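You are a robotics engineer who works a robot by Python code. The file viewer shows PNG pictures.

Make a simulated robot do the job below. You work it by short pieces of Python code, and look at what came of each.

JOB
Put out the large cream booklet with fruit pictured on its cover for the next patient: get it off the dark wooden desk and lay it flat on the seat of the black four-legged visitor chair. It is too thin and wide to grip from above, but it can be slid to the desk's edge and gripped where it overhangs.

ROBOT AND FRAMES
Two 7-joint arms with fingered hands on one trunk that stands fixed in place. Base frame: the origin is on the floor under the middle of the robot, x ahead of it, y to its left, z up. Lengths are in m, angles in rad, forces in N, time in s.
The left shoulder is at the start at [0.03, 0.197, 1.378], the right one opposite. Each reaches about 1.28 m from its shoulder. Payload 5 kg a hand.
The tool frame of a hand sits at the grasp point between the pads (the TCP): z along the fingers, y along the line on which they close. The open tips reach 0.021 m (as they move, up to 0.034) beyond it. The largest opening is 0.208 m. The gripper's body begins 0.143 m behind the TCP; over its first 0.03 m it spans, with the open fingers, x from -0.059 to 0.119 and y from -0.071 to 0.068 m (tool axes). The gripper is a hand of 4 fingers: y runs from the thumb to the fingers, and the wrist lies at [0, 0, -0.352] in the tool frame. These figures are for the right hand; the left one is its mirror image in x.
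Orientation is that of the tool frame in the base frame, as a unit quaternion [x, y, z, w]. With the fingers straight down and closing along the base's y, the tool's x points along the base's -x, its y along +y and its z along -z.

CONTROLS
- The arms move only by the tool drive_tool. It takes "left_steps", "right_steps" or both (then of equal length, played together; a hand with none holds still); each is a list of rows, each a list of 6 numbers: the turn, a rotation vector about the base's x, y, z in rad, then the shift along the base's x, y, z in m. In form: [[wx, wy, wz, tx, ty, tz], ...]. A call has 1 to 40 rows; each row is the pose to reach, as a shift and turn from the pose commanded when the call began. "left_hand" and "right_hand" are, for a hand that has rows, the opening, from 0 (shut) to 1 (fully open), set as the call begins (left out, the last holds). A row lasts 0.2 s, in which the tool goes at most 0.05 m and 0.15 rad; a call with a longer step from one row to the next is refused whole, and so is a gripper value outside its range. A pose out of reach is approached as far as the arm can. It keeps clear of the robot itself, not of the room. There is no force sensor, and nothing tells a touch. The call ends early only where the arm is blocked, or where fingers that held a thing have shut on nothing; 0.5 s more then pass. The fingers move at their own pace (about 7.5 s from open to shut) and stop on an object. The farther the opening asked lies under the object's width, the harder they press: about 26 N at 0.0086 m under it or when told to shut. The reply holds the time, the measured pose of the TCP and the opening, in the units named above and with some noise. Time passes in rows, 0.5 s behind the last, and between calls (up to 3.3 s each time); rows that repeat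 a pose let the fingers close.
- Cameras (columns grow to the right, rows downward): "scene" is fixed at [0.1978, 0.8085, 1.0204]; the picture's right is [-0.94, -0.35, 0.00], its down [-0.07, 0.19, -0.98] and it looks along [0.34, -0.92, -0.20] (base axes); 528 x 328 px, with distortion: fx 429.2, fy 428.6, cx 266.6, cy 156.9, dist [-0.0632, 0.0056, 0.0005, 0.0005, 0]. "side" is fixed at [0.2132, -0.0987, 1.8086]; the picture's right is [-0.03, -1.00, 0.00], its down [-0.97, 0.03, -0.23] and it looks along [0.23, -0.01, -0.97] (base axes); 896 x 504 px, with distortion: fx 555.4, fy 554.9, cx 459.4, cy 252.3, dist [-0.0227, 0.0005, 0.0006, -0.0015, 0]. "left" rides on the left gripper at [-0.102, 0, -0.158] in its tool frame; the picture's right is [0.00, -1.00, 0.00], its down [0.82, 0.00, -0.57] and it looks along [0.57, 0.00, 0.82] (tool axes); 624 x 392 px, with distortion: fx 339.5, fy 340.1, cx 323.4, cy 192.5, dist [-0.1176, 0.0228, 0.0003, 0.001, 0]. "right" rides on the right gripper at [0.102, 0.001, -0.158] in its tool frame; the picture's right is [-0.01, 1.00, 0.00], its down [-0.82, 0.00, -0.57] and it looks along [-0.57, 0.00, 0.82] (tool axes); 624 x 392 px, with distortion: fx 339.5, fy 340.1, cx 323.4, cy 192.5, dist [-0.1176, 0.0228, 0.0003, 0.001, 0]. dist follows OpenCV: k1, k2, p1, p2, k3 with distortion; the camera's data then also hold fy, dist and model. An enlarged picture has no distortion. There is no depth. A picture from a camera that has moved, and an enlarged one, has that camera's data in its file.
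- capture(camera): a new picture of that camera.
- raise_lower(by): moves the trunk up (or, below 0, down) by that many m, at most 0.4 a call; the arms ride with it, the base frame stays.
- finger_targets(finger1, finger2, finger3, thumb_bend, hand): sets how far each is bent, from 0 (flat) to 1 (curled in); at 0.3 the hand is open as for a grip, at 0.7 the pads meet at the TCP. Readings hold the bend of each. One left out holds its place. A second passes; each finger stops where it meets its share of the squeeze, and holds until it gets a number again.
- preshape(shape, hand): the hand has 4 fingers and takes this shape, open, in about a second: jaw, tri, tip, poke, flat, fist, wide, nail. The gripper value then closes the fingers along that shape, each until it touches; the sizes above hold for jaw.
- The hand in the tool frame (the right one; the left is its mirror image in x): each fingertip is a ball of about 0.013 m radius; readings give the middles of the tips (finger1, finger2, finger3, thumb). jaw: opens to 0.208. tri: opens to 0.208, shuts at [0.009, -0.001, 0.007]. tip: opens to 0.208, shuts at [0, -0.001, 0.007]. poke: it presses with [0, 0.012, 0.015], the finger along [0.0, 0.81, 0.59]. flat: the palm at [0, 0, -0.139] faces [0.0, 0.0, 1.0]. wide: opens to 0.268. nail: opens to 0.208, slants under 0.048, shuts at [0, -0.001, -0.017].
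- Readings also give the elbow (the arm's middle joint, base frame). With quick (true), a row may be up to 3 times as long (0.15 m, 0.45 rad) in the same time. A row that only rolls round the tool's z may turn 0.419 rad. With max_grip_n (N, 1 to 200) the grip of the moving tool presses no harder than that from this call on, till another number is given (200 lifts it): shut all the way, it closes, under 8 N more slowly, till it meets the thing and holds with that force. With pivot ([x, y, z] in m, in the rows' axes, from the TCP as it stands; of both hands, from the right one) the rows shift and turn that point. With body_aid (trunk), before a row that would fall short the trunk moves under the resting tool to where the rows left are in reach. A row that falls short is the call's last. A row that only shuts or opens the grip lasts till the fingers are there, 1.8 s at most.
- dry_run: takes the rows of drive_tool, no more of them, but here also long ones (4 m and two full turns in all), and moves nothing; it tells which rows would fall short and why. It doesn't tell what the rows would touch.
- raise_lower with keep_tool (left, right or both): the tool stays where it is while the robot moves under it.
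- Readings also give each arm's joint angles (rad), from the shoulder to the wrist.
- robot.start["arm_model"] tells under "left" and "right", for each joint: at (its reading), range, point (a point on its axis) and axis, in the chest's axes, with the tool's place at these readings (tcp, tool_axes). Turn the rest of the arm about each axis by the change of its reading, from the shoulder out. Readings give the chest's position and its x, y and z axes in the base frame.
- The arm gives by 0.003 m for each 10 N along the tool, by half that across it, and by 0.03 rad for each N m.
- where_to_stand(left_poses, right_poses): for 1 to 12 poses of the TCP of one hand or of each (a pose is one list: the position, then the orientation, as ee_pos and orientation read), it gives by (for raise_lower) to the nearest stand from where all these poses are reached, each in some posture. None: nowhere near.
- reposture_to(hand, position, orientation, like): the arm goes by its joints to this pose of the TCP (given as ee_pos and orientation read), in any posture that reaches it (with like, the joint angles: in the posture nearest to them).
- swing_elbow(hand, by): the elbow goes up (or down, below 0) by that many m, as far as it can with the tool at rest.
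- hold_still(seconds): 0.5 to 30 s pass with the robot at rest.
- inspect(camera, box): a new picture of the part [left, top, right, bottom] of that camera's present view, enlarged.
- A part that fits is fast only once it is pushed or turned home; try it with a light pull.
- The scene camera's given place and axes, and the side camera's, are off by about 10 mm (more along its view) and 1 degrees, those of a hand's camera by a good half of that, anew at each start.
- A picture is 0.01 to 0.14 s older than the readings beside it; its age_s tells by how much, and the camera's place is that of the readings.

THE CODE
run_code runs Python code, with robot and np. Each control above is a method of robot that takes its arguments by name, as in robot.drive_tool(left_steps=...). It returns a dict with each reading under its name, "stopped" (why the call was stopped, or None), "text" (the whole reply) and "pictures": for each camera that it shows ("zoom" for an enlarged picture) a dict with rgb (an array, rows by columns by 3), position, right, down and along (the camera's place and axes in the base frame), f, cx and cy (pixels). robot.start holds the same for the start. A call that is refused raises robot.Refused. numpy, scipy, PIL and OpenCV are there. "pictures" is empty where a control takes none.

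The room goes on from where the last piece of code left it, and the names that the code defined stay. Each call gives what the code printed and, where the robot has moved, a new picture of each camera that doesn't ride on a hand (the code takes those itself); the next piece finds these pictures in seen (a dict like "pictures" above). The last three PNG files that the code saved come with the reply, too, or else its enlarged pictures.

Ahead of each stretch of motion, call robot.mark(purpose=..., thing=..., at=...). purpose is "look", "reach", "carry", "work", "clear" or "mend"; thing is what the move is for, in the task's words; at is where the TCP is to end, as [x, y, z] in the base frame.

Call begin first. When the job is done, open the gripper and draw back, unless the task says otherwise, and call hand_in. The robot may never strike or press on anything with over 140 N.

Request:
begin()

```text
The code runs in /workdir/runs/start0.
time: 0.0
left_ee_pos: [0.77, 0.0622, 0.9446]
left_orientation: [0.0, 1.0, 0.0, 0.0]
left_gripper_width: 0.2078
left_shape: jaw
left_bend: [0.3, 0.3, 0.3, 0.3]
left_fingertips: [[-0.0364, 0.117, 0.0079], [-0.0003, 0.1173, 0.0082], [0.0373, 0.1172, 0.0076], [0.0, -0.1197, 0.006]]
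left_joint angles: [-0.333, 1.072, -0.318, 1.433, -0.101, 0.719, 1.817]
left_elbow: [0.4507, 0.142, 1.6041]
right_ee_pos: [0.4592, -0.5176, 0.9127]
right_orientation: [0.0, 1.0, 0.001, 0.0]
right_gripper_width: 0.2078
right_shape: jaw
right_bend: [0.3, 0.3, 0.3, 0.3]
right_fingertips: [[0.0367, 0.1161, 0.0096], [-0.0002, 0.1162, 0.0093], [-0.0373, 0.1157, 0.0096], [0.0001, -0.1185, 0.0064]]
right_joint angles: [0.513, 0.585, -0.19, 2.079, -0.572, 0.312, -1.7]
right_elbow: [0.2867, -0.4722, 1.6782]
trunk travel left (down, up): [-0.231, 0.259]
chest position: [0.0069, -0.0019, 1.3774]
chest axes: [[1.0, -0.0002, -0.0041], [0.0002, 1.0, 0.0017], [0.0041, -0.0017, 1.0]]
at 0 s; pictures: scene, side
```

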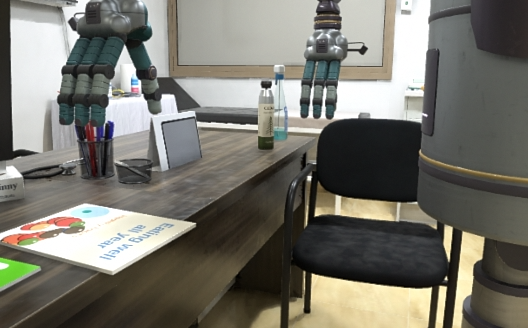

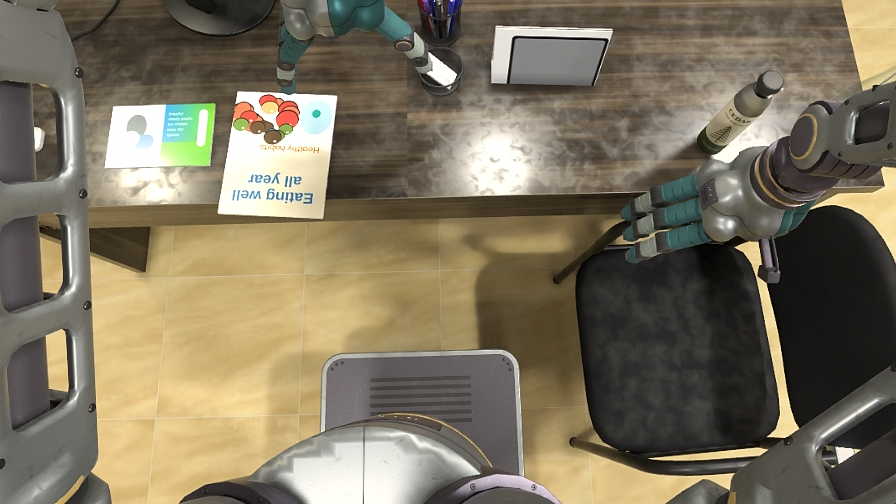

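```python
import json, cv2
from PIL import Image
print(robot.start.keys())
print(json.dumps(robot.start['arm_model'], default=lambda o: o.tolist() if hasattr(o,'tolist') else str(o)))
for k,v in robot.start['pictures'].items():
    print(k, {a:b for a,b in v.items() if a!='rgb'})
z1=robot.inspect(camera='side', box=[190,70,390,240])
print(z1['text'])
z2=robot.inspect(camera='scene', box=[0,170,240,320])
print(z2['text'])
print({a:b for a,b in z2['pictures']['zoom'].items() if a!='rgb'})
```

```text
dict_keys(['stopped', 'text', 'time', 'left_ee_pos', 'left_orientation', 'left_gripper_width', 'left_shape', 'left_bend', 'left_fingertips', 'left_joint angles', 'left_elbow', 'right_ee_pos', 'right_orientation', 'right_gripper_width', 'right_shape', 'right_bend', 'right_fingertips', 'right_joint angles', 'right_elbow', 'trunk travel left (down, up)', 'chest position', 'chest axes', 'pictures', 'arm_model'])
{"left": {"at": [-0.33283, 1.07111, -0.31782, 1.43344, -0.1014, 0.71855, 1.81689], "range": [[-2.25147, 2.25147], [-1.46608, 2.05949], [-2.56563, 2.56563], [0.03491, 2.56563], [-2.86234, 2.86234], [-2.00713, 2.00713], [-3.00197, 3.00197]], "point": [[0.025, 0.1379, -0.1656], [0.0244, 0.1993, 0.0015], [0.1431, 0.1843, 0.0807], [0.4432, 0.143, 0.2298], [0.5664, 0.1165, 0.1526], [0.7598, 0.0677, -0.0719], [0.7603, 0.0675, -0.1419]], "axis": [[-0.0038, 0.3445, 0.9388], [0.328, 0.8873, -0.3243], [-0.8273, 0.1041, -0.552], [0.1691, 0.9832, -0.0681], [-0.644, 0.1625, 0.7476], [0.2438, 0.9698, -0.0008], [-0.0073, 0.0027, 1.0]], "slides": [false, false, false, false, false, false, false], "tcp": [0.7623, 0.0668, -0.4241], "tool_axes": [[-1.0, 0.0002, -0.0073], [0.0002, 1.0, -0.0027], [0.0073, -0.0027, -1.0]]}, "right": {"at": [0.51278, 0.58486, -0.19059, 2.07816, -0.57299, 0.31311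, -1.70013], "range": [[-2.25147, 2.25147], [-1.46608, 2.05949], [-2.56563, 2.56563], [0.03491, 2.56563], [-2.86234, 2.86234], [-2.00713, 2.00713], [-3.00197, 3.00197]], "point": [[0.025, -0.1337, -0.1652], [0.0244, -0.1945, 0.0022], [0.093, -0.2719, 0.1017], [0.28, -0.4674, 0.3037], [0.3552, -0.5009, 0.181], [0.449, -0.5135, -0.104], [0.4496, -0.5137, -0.174]], "axis": [[0.0038, 0.3413, -0.94], [0.4894, 0.8191, 0.2994], [0.4782, -0.5391, 0.6933], [0.6187, 0.7671, 0.1697], [0.3124, -0.042, -0.949], [0.1291, 0.9916, -0.0014], [0.0073, -0.0024, -1.0]], "slides": [false, false, false, false, false, false, false], "tcp": [0.4516, -0.5143, -0.4561], "tool_axes": [[-1.0, 0.0002, -0.0073], [0.0002, 1.0, -0.0024], [0.0073, -0.0024, -1.0]]}}
scene {'position': array([0.1978, 0.8085, 1.0204]), 'right': array([-0.9376, -0.3478,  0.    ]), 'down': array([-0.0706,  0.1904, -0.9792]), 'along': array([ 0.3406, -0.918 , -0.203 ]), 'f': 429.2, 'cx': 266.6, 'cy': 156.9, 'fy': 428.6, 'dist': array([-0.0632,  0.0056,  0.0005,  0.0005,  0.    ]), 'model': 'radial', 'age_s': 0.086}
right {'position': array([ 0.3566, -0.517 ,  1.0725]), 'right': array([ 6.5e-03,  1.0e+00, -1.0e-04]), 'down': array([ 0.8216, -0.0053,  0.5701]), 'along': array([ 0.5701, -0.0038, -0.8216]), 'f': 339.5, 'cx': 323.4, 'cy': 192.5, 'fy': 340.1, 'dist': array([-0.1176,  0.0228,  0.0003,  0.001 ,  0.    ]), 'model': 'radial', 'age_s': 0.033}
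left {'position': array([0.872 , 0.0639, 1.1031]), 'right': array([ 0.0034, -1.    , -0.0011]), 'down': array([-0.8201, -0.0034,  0.5722]), 'along': array([-0.5722, -0.0011, -0.8201]), 'f': 339.5, 'cx': 323.4, 'cy': 192.5, 'fy': 340.1, 'dist': array([-0.1176,  0.0228,  0.0003,  0.001 ,  0.    ]), 'model': 'radial', 'age_s': 0.057}
side {'position': array([ 0.2132, -0.0987,  1.8086]), 'right': array([-0.0281, -0.9996,  0.    ]), 'down': array([-0.9724,  0.0274, -0.2318]), 'along': array([ 0.2317, -0.0065, -0.9728]), 'f': 555.4, 'cx': 459.4, 'cy': 252.3, 'fy': 554.9, 'dist': array([-0.0227,  0.0005,  0.0006, -0.0015,  0.    ]), 'model': 'radial', 'age_s': 0.094}
2.95 times; it has an f, cx and cy of its own
2.11 times; it has an f, cx and cy of its own
{'position': array([0.1978, 0.8085, 1.0204]), 'right': array([-0.9376, -0.3478,  0.    ]), 'down': array([-0.0706,  0.1904, -0.9792]), 'along': array([ 0.3406, -0.918 , -0.203 ]), 'f': 904.0, 'cx': 582.9, 'cy': -27.7, 'age_s': 0.086}
at 0 s; pictures: 002_zoom.png, 003_zoom.png
```

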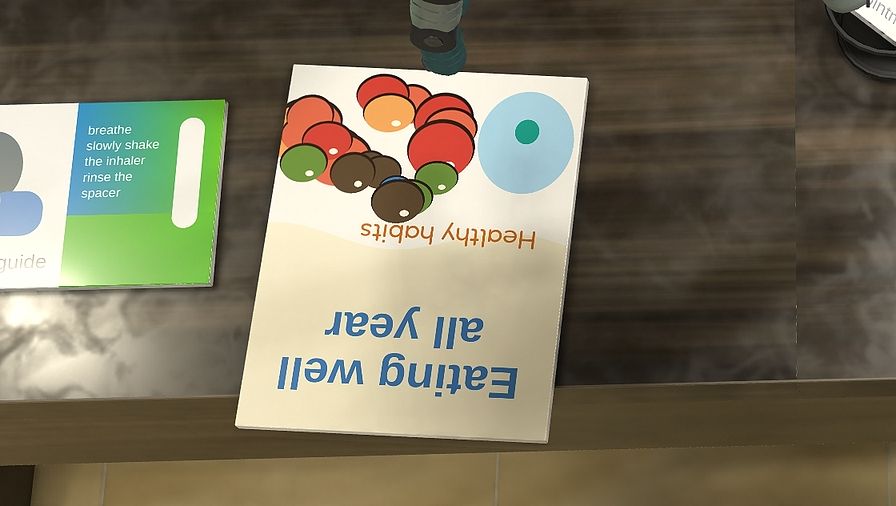

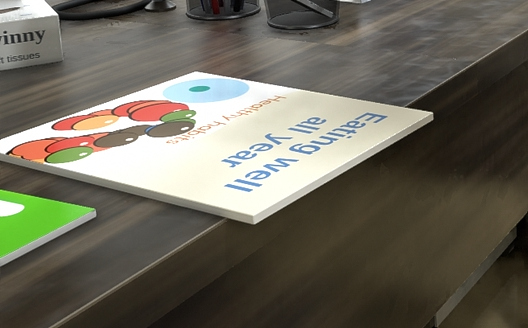

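```python
def save(p,name,scale=1):
    im=Image.fromarray(np.asarray(p['rgb']).astype(np.uint8))
    if scale!=1: im=im.resize((int(im.width*scale),int(im.height*scale)),Image.LANCZOS)
    im.save(name)
def ray(p,u,v):
    f=p['f']; fy=p.get('fy',f)
    K=np.array([[f,0,p['cx']],[0,fy,p['cy']],[0,0,1.]])
    d=np.array(p.get('dist',np.zeros(5)),float)
    n=cv2.undistortPoints(np.array([[[u,v]]],float),K,d)[0,0]
    r=n[0]*np.array(p['right'])+n[1]*np.array(p['down'])+np.array(p['along'])
    return np.array(p['position']),r/np.linalg.norm(r)
def proj(p,X):
    f=p['f']; fy=p.get('fy',f)
    K=np.array([[f,0,p['cx']],[0,fy,p['cy']],[0,0,1.]])
    d=np.array(p.get('dist',np.zeros(5)),float)
    X=np.atleast_2d(X)-p['position']
    Xc=np.stack([X@p['right'],X@p['down'],X@p['along']],1)
    uv,_=cv2.projectPoints(Xc,np.zeros(3),np.zeros(3),K,d)
    return uv[:,0]
def tri(*rays):
    A=np.zeros((3,3));b=np.zeros(3)
    for o,r in rays:
        M=np.eye(3)-np.outer(r,r);A+=M;b+=M@o
    X=np.linalg.solve(A,b)
    return X,[np.linalg.norm((np.eye(3)-np.outer(r,r))@(X-o)) for o,r in rays]
def onz(p,u,v,z):
    o,r=ray(p,u,v);return o+r*(z-o[2])/r[2]
np.set_printoptions(precision=4,suppress=True,linewidth=160)
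Z1=z1['pictures']['zoom'];Z2=z2['pictures']['zoom']
for n,a,b in [('near-left',(235,426),(253,216)),('near-right',(547,441),(433,112)),('far-right',(587,77),(198,71))]:
    print(n,tri(ray(Z1,*a),ray(Z2,*b)))
L0=robot.capture(camera='left')['pictures']['left'];R0=robot.capture(camera='right')['pictures']['right']
save(L0,'l0.png',1.6);save(R0,'r0.png',1.6)
z3=robot.inspect(camera='scene', box=[250,100,500,328]);Z3=z3['pictures']['zoom'];save(Z3,'z3.png',2)
```

```text
near-left (array([0.569 , 0.3816, 0.7491]), [np.float64(0.010106871422299416), np.float64(0.01010687142229944)])
near-right (array([0.5567, 0.1704, 0.7457]), [np.float64(0.012820927730776614), np.float64(0.012820927730776475)])
far-right (array([0.8273, 0.1508, 0.7448]), [np.float64(0.011206526954369796), np.float64(0.011206526954369867)])
at 0 s; pictures: l0.png, r0.png, z3.png
```

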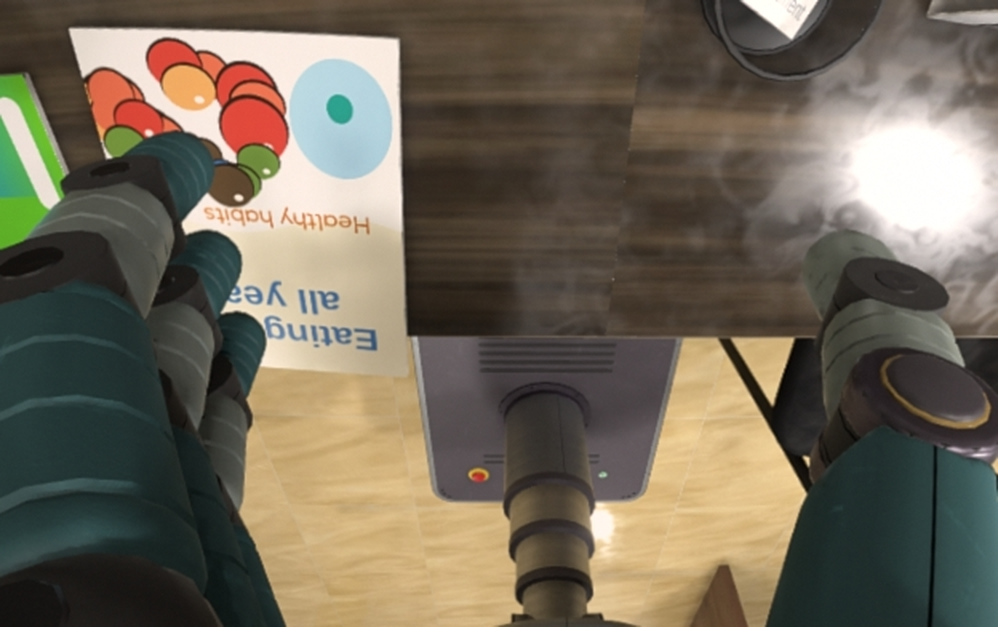

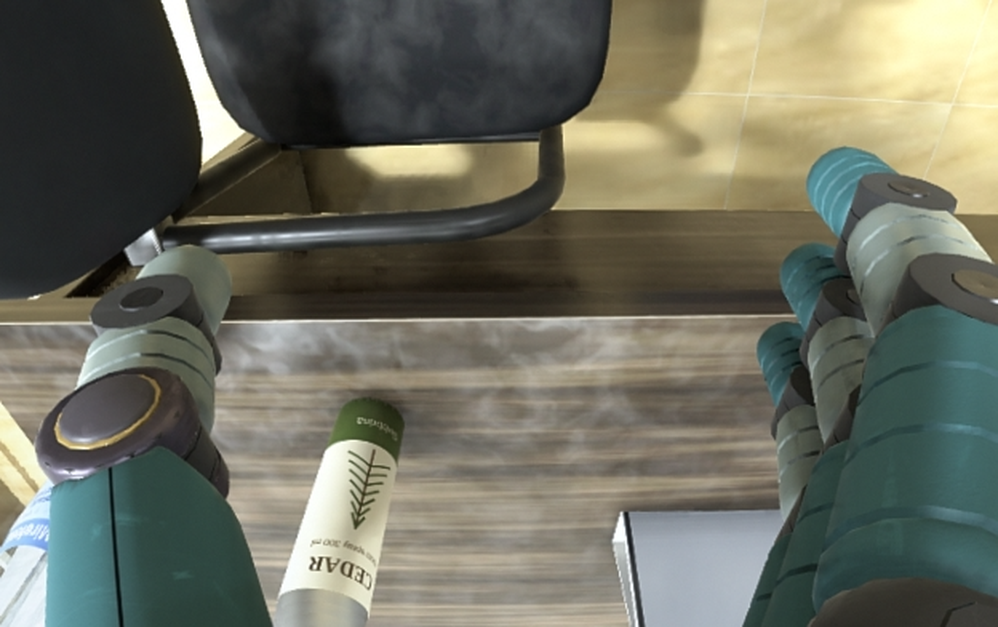

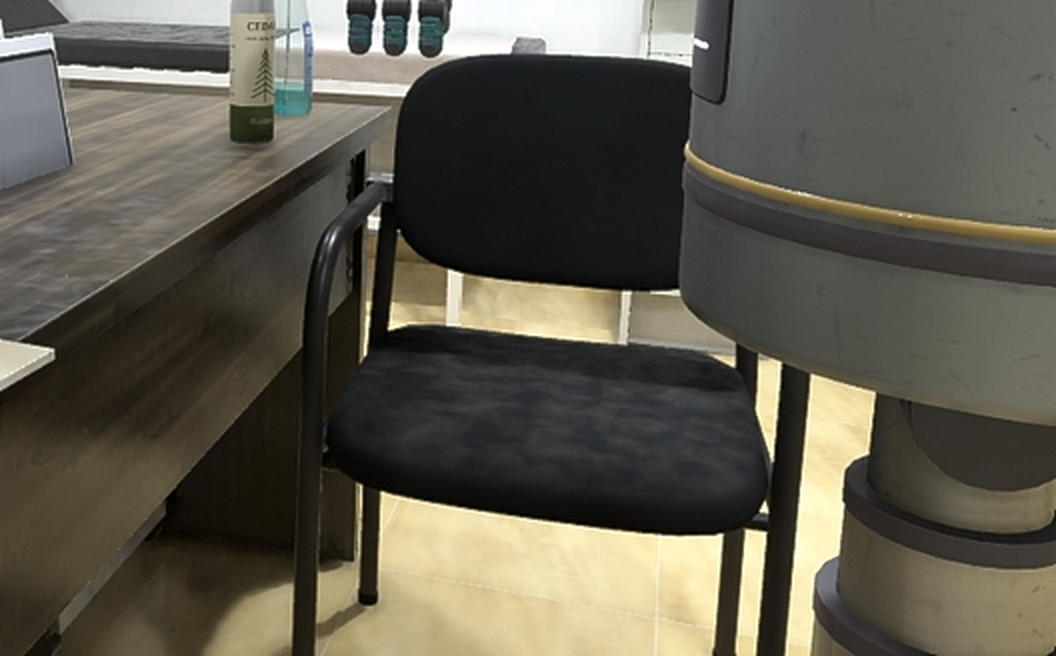

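```python
def zoom(cam,box,name,scale=1):
    z=robot.inspect(camera=cam, box=box)['pictures']['zoom'];save(z,name,scale);return z
Z4=zoom('side',[530,180,896,504],'z4.png',2)
Z5=zoom('scene',[40,60,200,160],'z5.png',2)
Z6=zoom('scene',[240,60,400,160],'z6.png',2)
print(Z4['rgb'].shape,Z5['rgb'].shape,Z6['rgb'].shape)
```

```text
(506, 896, 3) (328, 528, 3) (328, 528, 3)
at 0 s; pictures: z4.png, z5.png, z6.png
```

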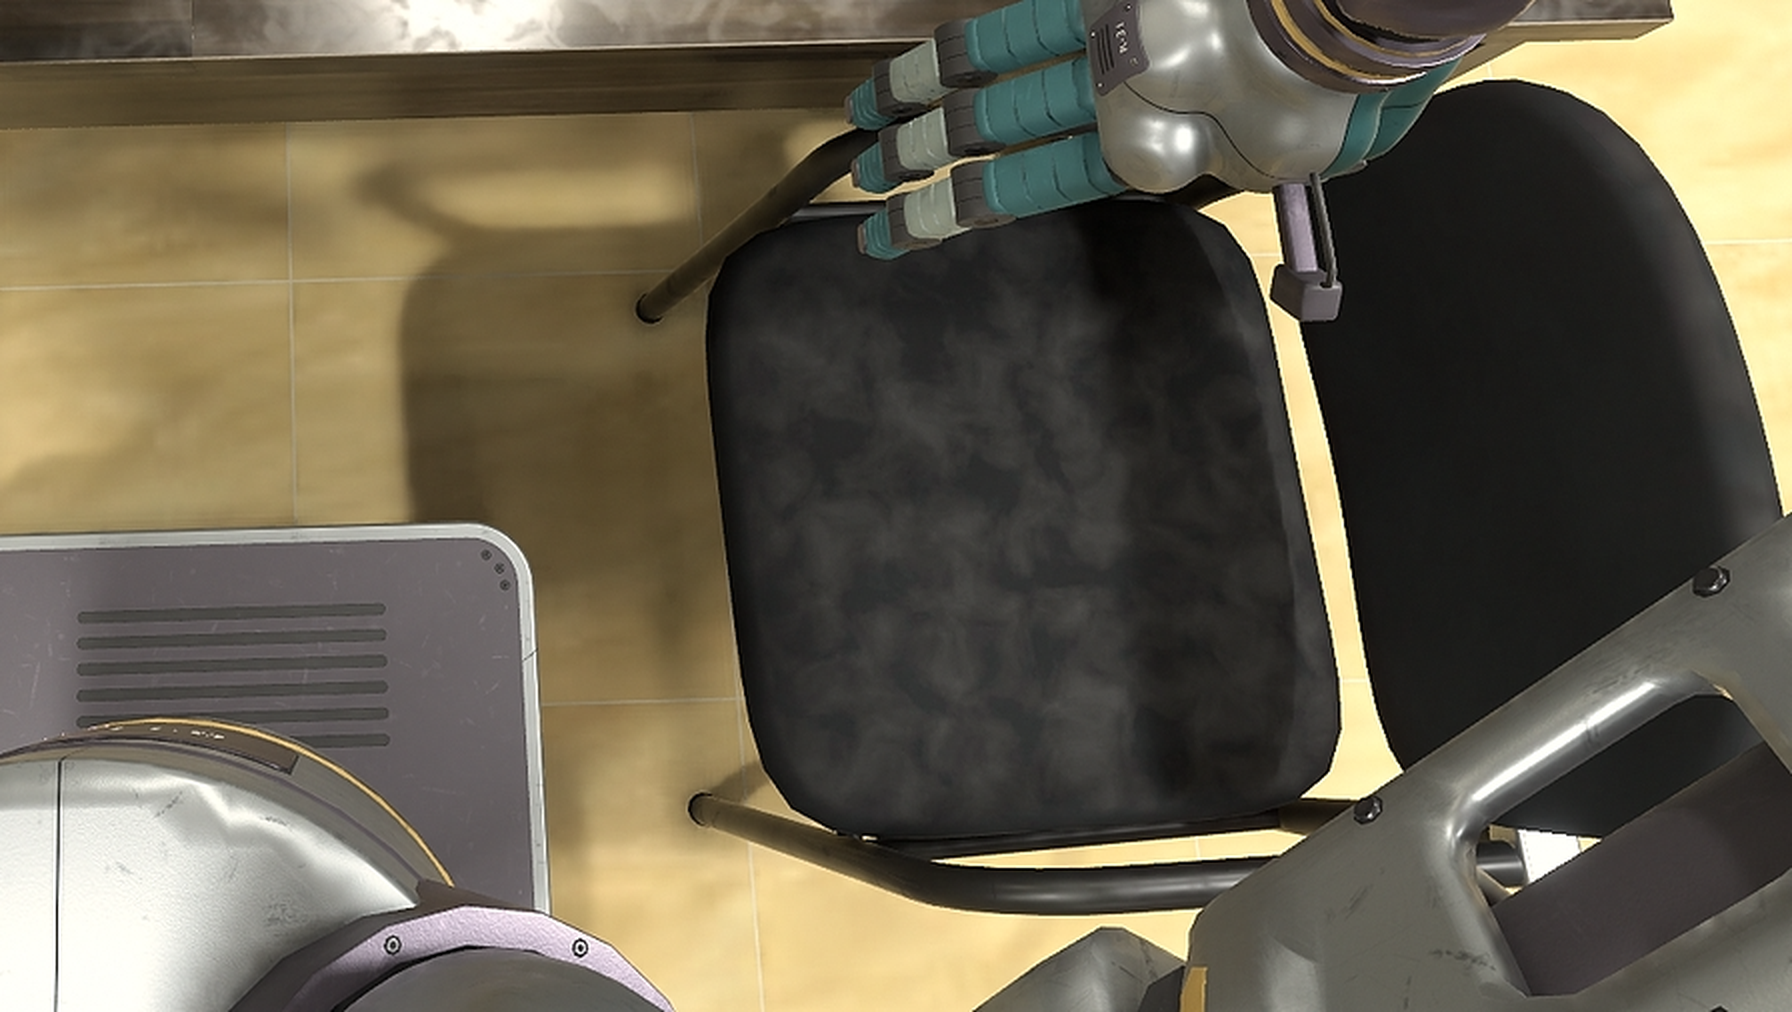

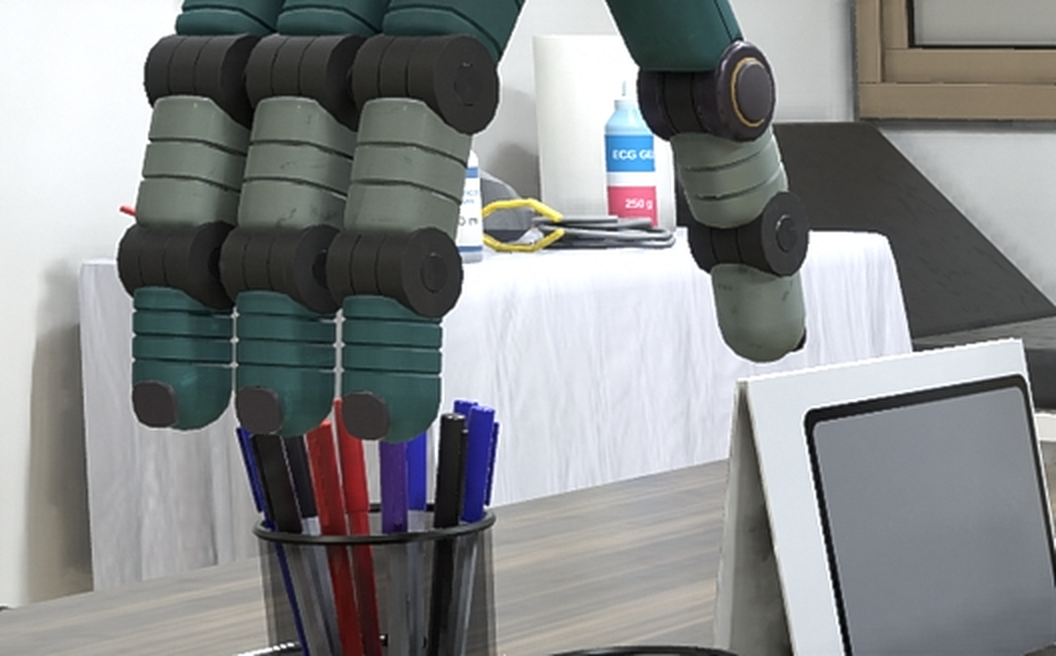

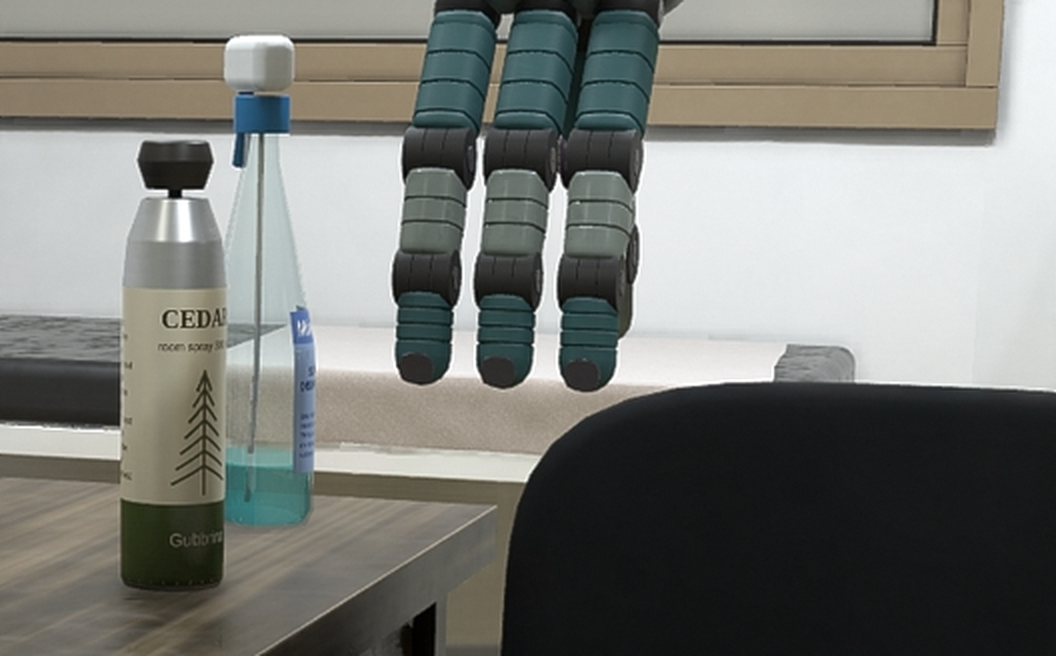

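```python
Z7=zoom('side',[260,0,660,130],'z7.png',2)
Z8=zoom('left',[0,0,312,250],'z8.png',2)
Z9=zoom('scene',[60,100,330,200],'z9.png',3)
print(Z7['rgb'].shape,Z8['rgb'].shape,Z9['rgb'].shape)
```

```text
(506, 896, 3) (388, 624, 3) (328, 528, 3)
at 0 s; pictures: z7.png, z8.png, z9.png
```

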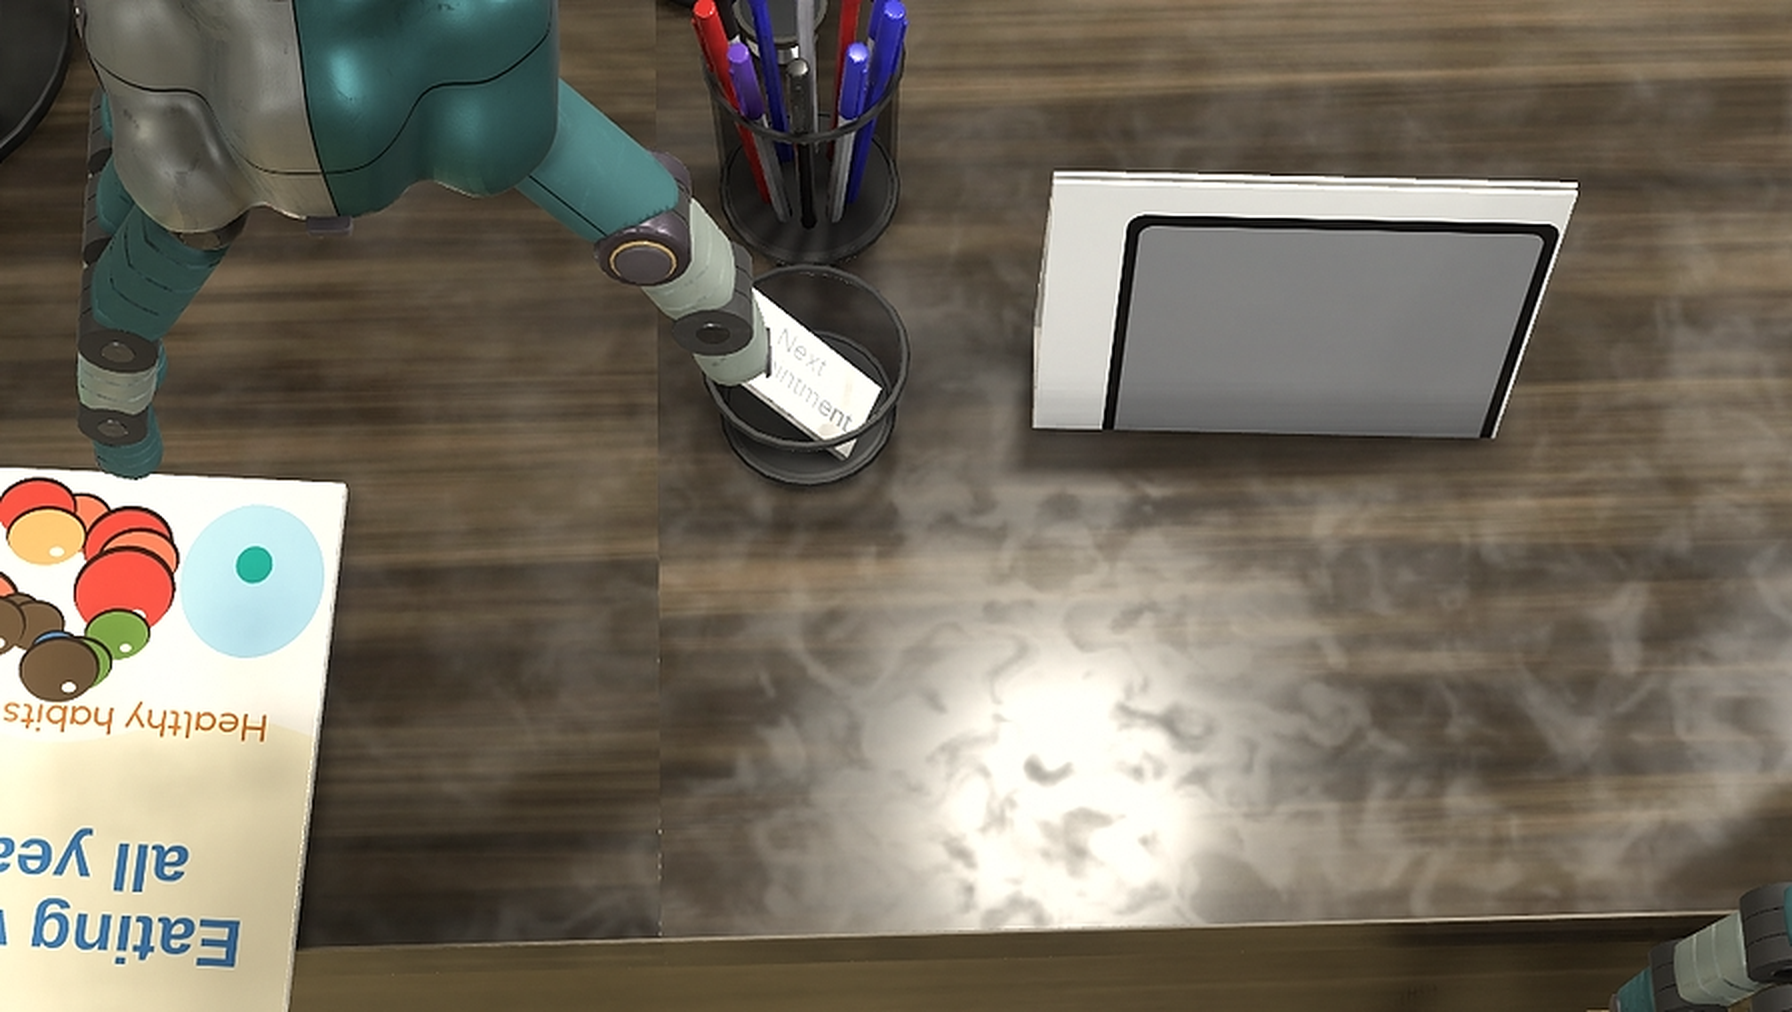

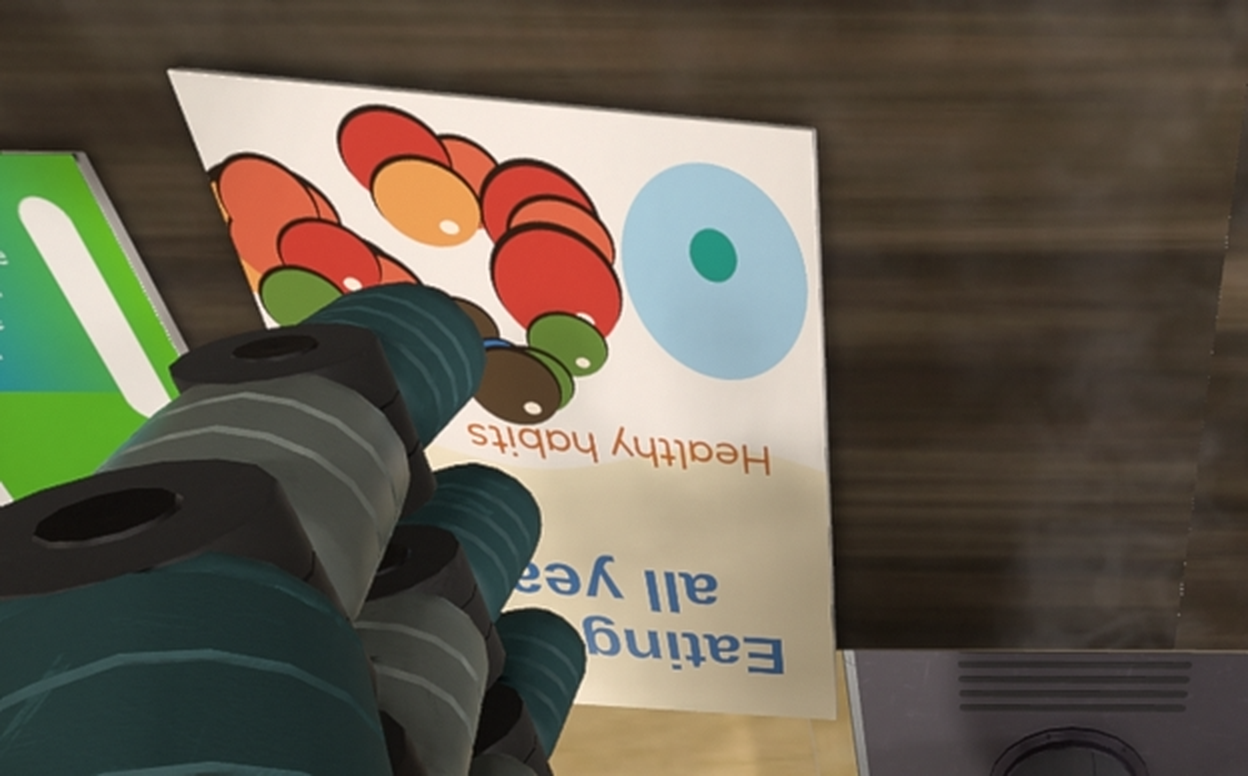

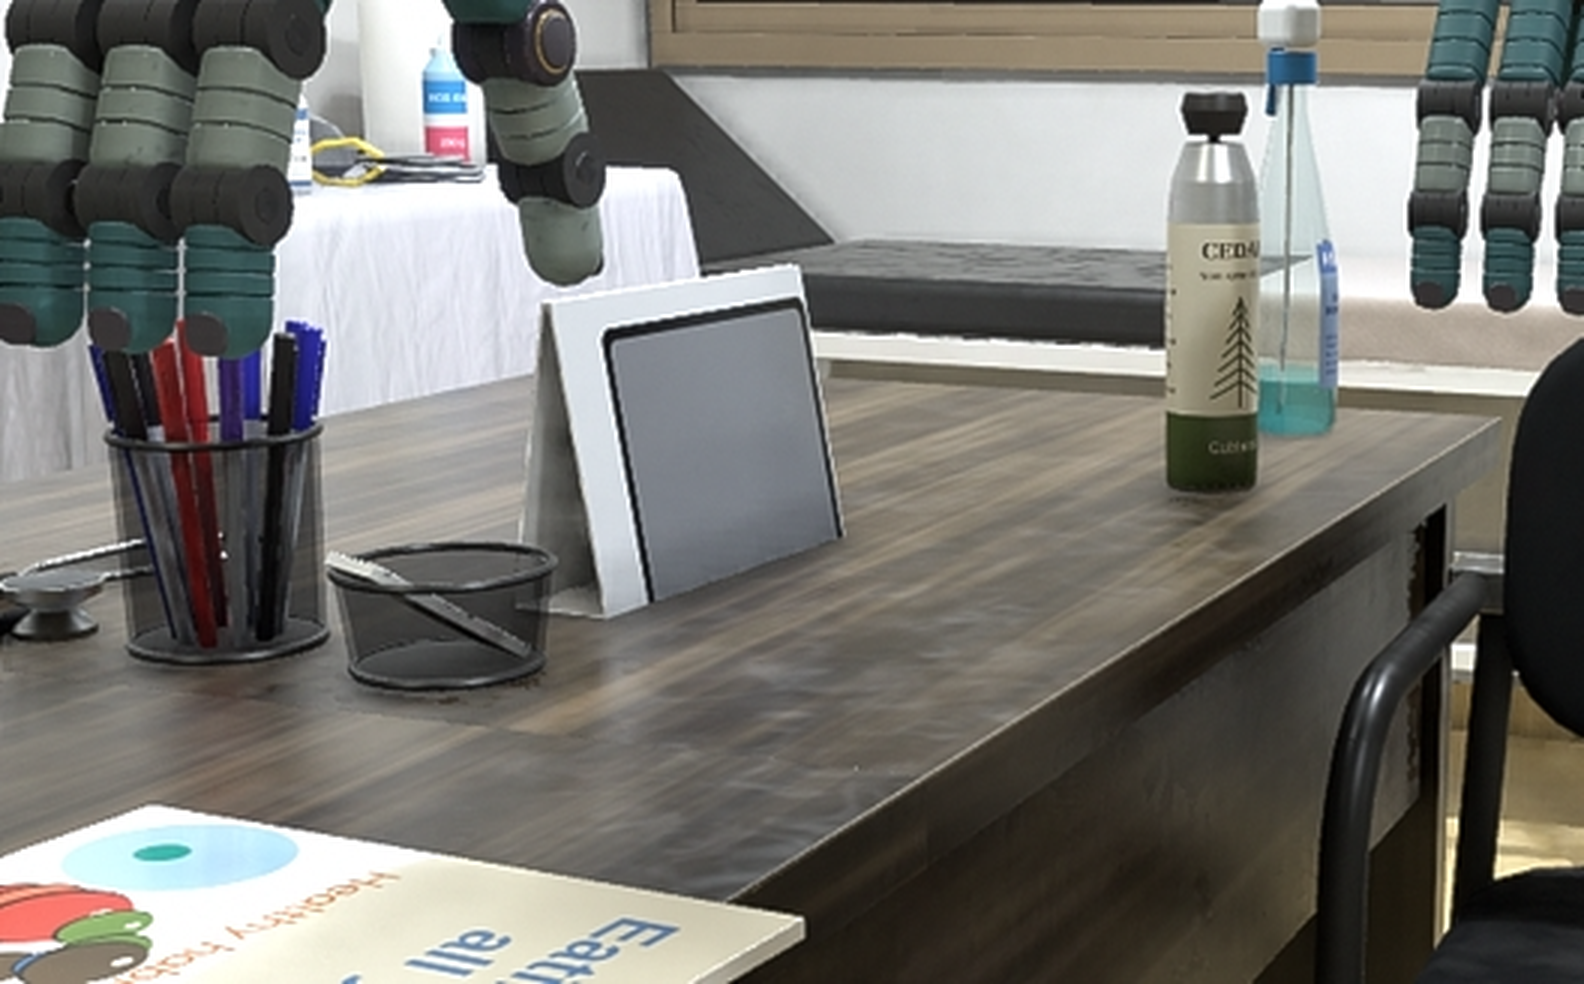

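```python
from scipy.spatial.transform import Rotation as Rot
from scipy.optimize import least_squares
S=robot.start
def s(u,v,k): return ((u+.5)/k-.5,(v+.5)/k-.5)
cams=['scene','side','left','right']
def corr(p,c):
    R=Rot.from_rotvec(c[:3]).as_matrix();q=dict(p)
    q['position']=np.array(p['position'])+c[3:]
    for k in ['right','down','along']: q[k]=R@np.array(p[k])
    return q
F={
'NL':[('side',Z1,(235,426)),('scene',Z2,(253,216))],
'NR':[('side',Z1,(546,440)),('scene',Z2,(433,112)),('left',Z8,s(836,719,2)),('scene',Z9,s(803,918,3))],
'FR':[('side',Z1,(587,77)),('scene',Z2,(198,71)),('left',Z8,s(813,130,2)),('side',Z7,s(345,484,2)),('scene',Z9,s(150,804,3))],
'FL':[('side',Z1,(294,65)),('left',Z8,s(167,70,2))],
'dot':[('side',Z1,(527,132)),('scene',Z2,(200,89)),('left',Z8,s(713,255,2)),('side',Z7,s(254,564,2)),('scene',Z9,s(162,852,3))],
'cTL':[('side',Z7,s(1054,176,2)),('scene',Z9,s(547,302,3)),('scene',Z5,s(743,380,2))],
'cTR':[('side',Z7,s(1578,187,2)),('scene',Z9,s(798,264,3)),('scene',Z5,s(1021,339,2))],
'cBL':[('side',Z7,s(1033,428,2)),('scene',Z9,s(607,617,3))],
'cBR':[('side',Z7,s(1496,437,2)),('scene',Z9,s(845,537,3)),('right',R0,s(622,512,1.6))],
'dC':[('side',Z4,s(1672,17,2)),('scene',Z9,s(1500,418,3)),('scene',Z6,s(496,506,2))],
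}
def tips(r,h):
    R=Rot.from_quat(r[h+'_orientation']).as_matrix()
    return np.array(r[h+'_ee_pos'])+np.array(r[h+'_fingertips'])@R.T
tl=tips(S,'left');tr=tips(S,'right');print(tl,tr)
K=[('scene',Z5,s(180,390,2),tl[0]),('scene',Z5,s(285,397,2),tl[1]),('scene',Z5,s(390,403,2),tl[2]),('scene',Z5,s(760,322,2),tl[3]),
('scene',Z6,s(423,362,2),tr[2]),('scene',Z6,s(505,365,2),tr[1]),('scene',Z6,s(588,367,2),tr[0]),
('side',Z4,s(866,108,2),tr[2]),('side',Z4,s(872,171,2),tr[1]),('side',Z4,s(879,237,2),tr[0]),
('side',Z7,s(130,446,2),tl[2]),('side',Z7,s(731,352,2),tl[3])]
E=[('side',Z1,(0,401)),('side',Z1,(895,376)),('side',Z7,s(660,938,2)),('side',Z7,s(1700,912,2)),('side',Z4,s(1672,17,2)),
('scene',Z2,(226,217)),('scene',Z2,(22,327)),('scene',Z9,s(735,898,3)),('scene',Z9,s(1500,418,3)),('left',Z8,s(840,650,2)),('left',Z8,s(1240,650,2)),('left',L0,s(810,337,1.6)),('right',R0,s(230,320,1.6)),('right',R0,s(780,317,1.6))]
names=list(F)
X0=np.array([tri(*[ray(p,*uv) for c,p,uv in F[n]])[0] for n in names])
def res(x):
    C={c:x[6*i:6*i+6] for i,c in enumerate(cams)}
    X=x[24:24+3*len(names)].reshape(-1,3);zd,zb,ea,eb=x[-4:]
    r=[]
    for c in cams:
        k=1 if c in('scene','side') else .55
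        r+=list(C[c][:3]/(0.012*k))+list(C[c][3:]/(0.008*k))
    def miss(c,p,uv,P):
        o,d=ray(corr(p,C[c]),*uv);v=P-o;return (v-d*(v@d))/np.linalg.norm(v)
    for i,n in enumerate(names):
        for c,p,uv in F[n]: r+=list(miss(c,p,uv,X[i])/(0.001 if c in('scene','side') else .002))
        if n in('NL','NR','FR','FL','dot'): r.append((X[i,2]-zb)/.0005)
        if n in('cBL','cBR','dC'): r.append((X[i,2]-zd)/.001)
    for c,p,uv,P in K: r+=list(miss(c,p,uv,P)/.003)
    for c,p,uv in E:
        o,d=ray(corr(p,C[c]),*uv);a=np.array([ea,0,zd]);t=np.array([eb,1,0]);n=np.cross(d,t);n/=np.linalg.norm(n)
        r.append((a-o)@n/.001)
    return np.array(r)
sol=least_squares(res,np.r_[np.zeros(24),X0.ravel(),.74,.747,.6,0],x_scale=.01,diff_step=None)
x=sol.x;CC={c:x[6*i:6*i+6] for i,c in enumerate(cams)}
cov=np.linalg.inv(sol.jac.T@sol.jac);sd=np.sqrt(np.diag(cov))
print(sol.cost,CC);XP=dict(zip(names,x[24:24+3*len(names)].reshape(-1,3)))
for n in names: print(n,XP[n])
print(x[-4:],sd[-4:])
print(np.linalg.norm(XP['NL']-XP['NR']),np.linalg.norm(XP['FL']-XP['FR']),np.linalg.norm(XP['NL']-XP['FL']),np.linalg.norm(XP['NR']-XP['FR']))
Z10=zoom('scene',[70,240,160,300],'z10.png',2)
```

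```text
[[ 0.8064  0.1792  0.9367]
 [ 0.7703  0.1795  0.9364]
 [ 0.7327  0.1794  0.937 ]
 [ 0.77   -0.0575  0.9386]] [[ 0.4225 -0.4015  0.9033]
 [ 0.4594 -0.4014  0.9036]
 [ 0.4965 -0.4019  0.9033]
 [ 0.4591 -0.6361  0.9061]]
29.256977897152876 {'scene': array([-0.0119,  0.0049, -0.0197, -0.0062, -0.0042,  0.0028]), 'side': array([-0.0035, -0.0074, -0.0011,  0.001 , -0.0036,  0.    ]), 'left': array([-0.0029,  0.0048,  0.0022, -0.0033, -0.001 ,  0.002 ]), 'right': array([ 0.0017, -0.0021,  0.0012,  0.0009,  0.0016,  0.0015])}
NL [0.5662 0.3652 0.7565]
NR [0.5507 0.1557 0.7568]
FR [0.8195 0.1338 0.7569]
FL [0.8359 0.3433 0.7567]
dot [0.7784 0.1754 0.7569]
cTL [ 0.8715 -0.1931  0.9014]
cTR [ 0.8593 -0.4132  0.9021]
cBL [ 0.8437 -0.1915  0.7519]
cBR [ 0.8327 -0.4124  0.7516]
dC [ 0.5924 -0.9929  0.7519]
[ 0.7519  0.7567  0.5912 -0.0002] [0.0016 0.0015 0.0015 0.0031]
0.21012847611017668 0.2101598961042051 0.27059037595390073 0.26968167751886046
at 0 s; pictures: z10.png
```

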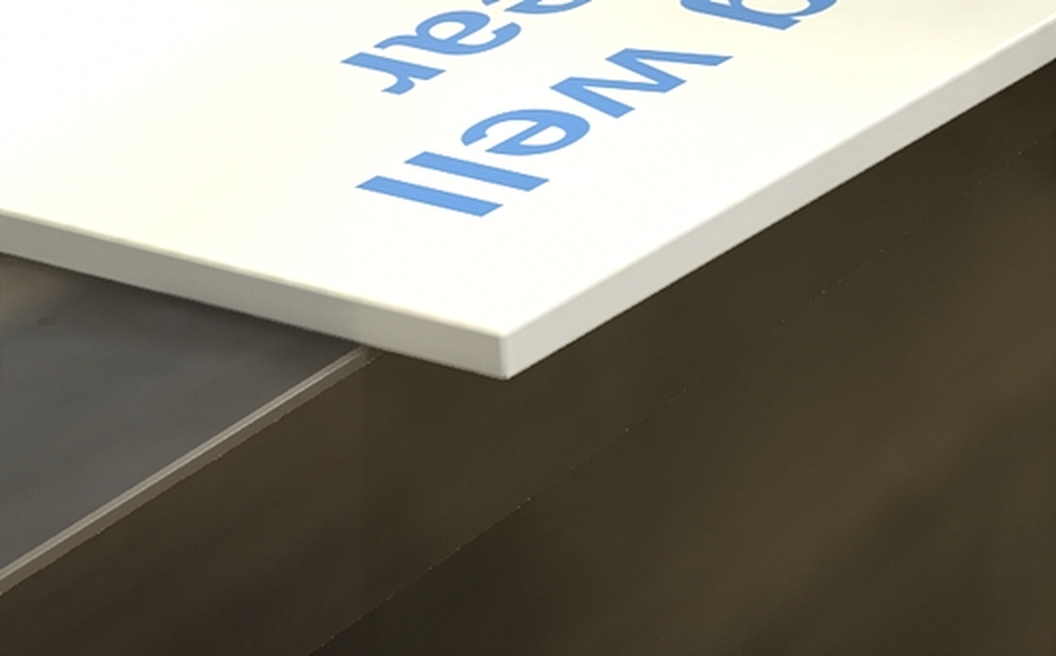

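```python
def C(p,c): return corr(p,CC[c])
q=C(Z10,'scene')
o,d=ray(q,*s(505,335,2));P=o+d*((XP['NL']-o)@d);print(P)
o,d=ray(q,*s(506,379,2));t=(P[:2]-o[:2])@d[:2]/(d[:2]@d[:2]);print(o+d*t, P[2]-(o+d*t)[2])
def gam(p,name,scale,g=0.5,mx=90):
    a=np.clip(np.asarray(p['rgb']).astype(float)/mx,0,1)**g*255
    save({'rgb':a},name,scale)
Z11=robot.inspect(camera='scene',box=[275,195,465,310])['pictures']['zoom'];gam(Z11,'z11.png',3,.8,120)
Z12=robot.inspect(camera='side',box=[560,230,800,470])['pictures']['zoom'];gam(Z12,'z12.png',2,.8,110)
Z13=robot.inspect(camera='right',box=[90,0,410,170])['pictures']['zoom'];gam(Z13,'z13.png',2,.9,160)
```

```text
[0.5658 0.365  0.7561]
[0.5659 0.3652 0.7501] 0.006055701354849119
at 0 s; pictures: z11.png, z12.png, z13.png
```

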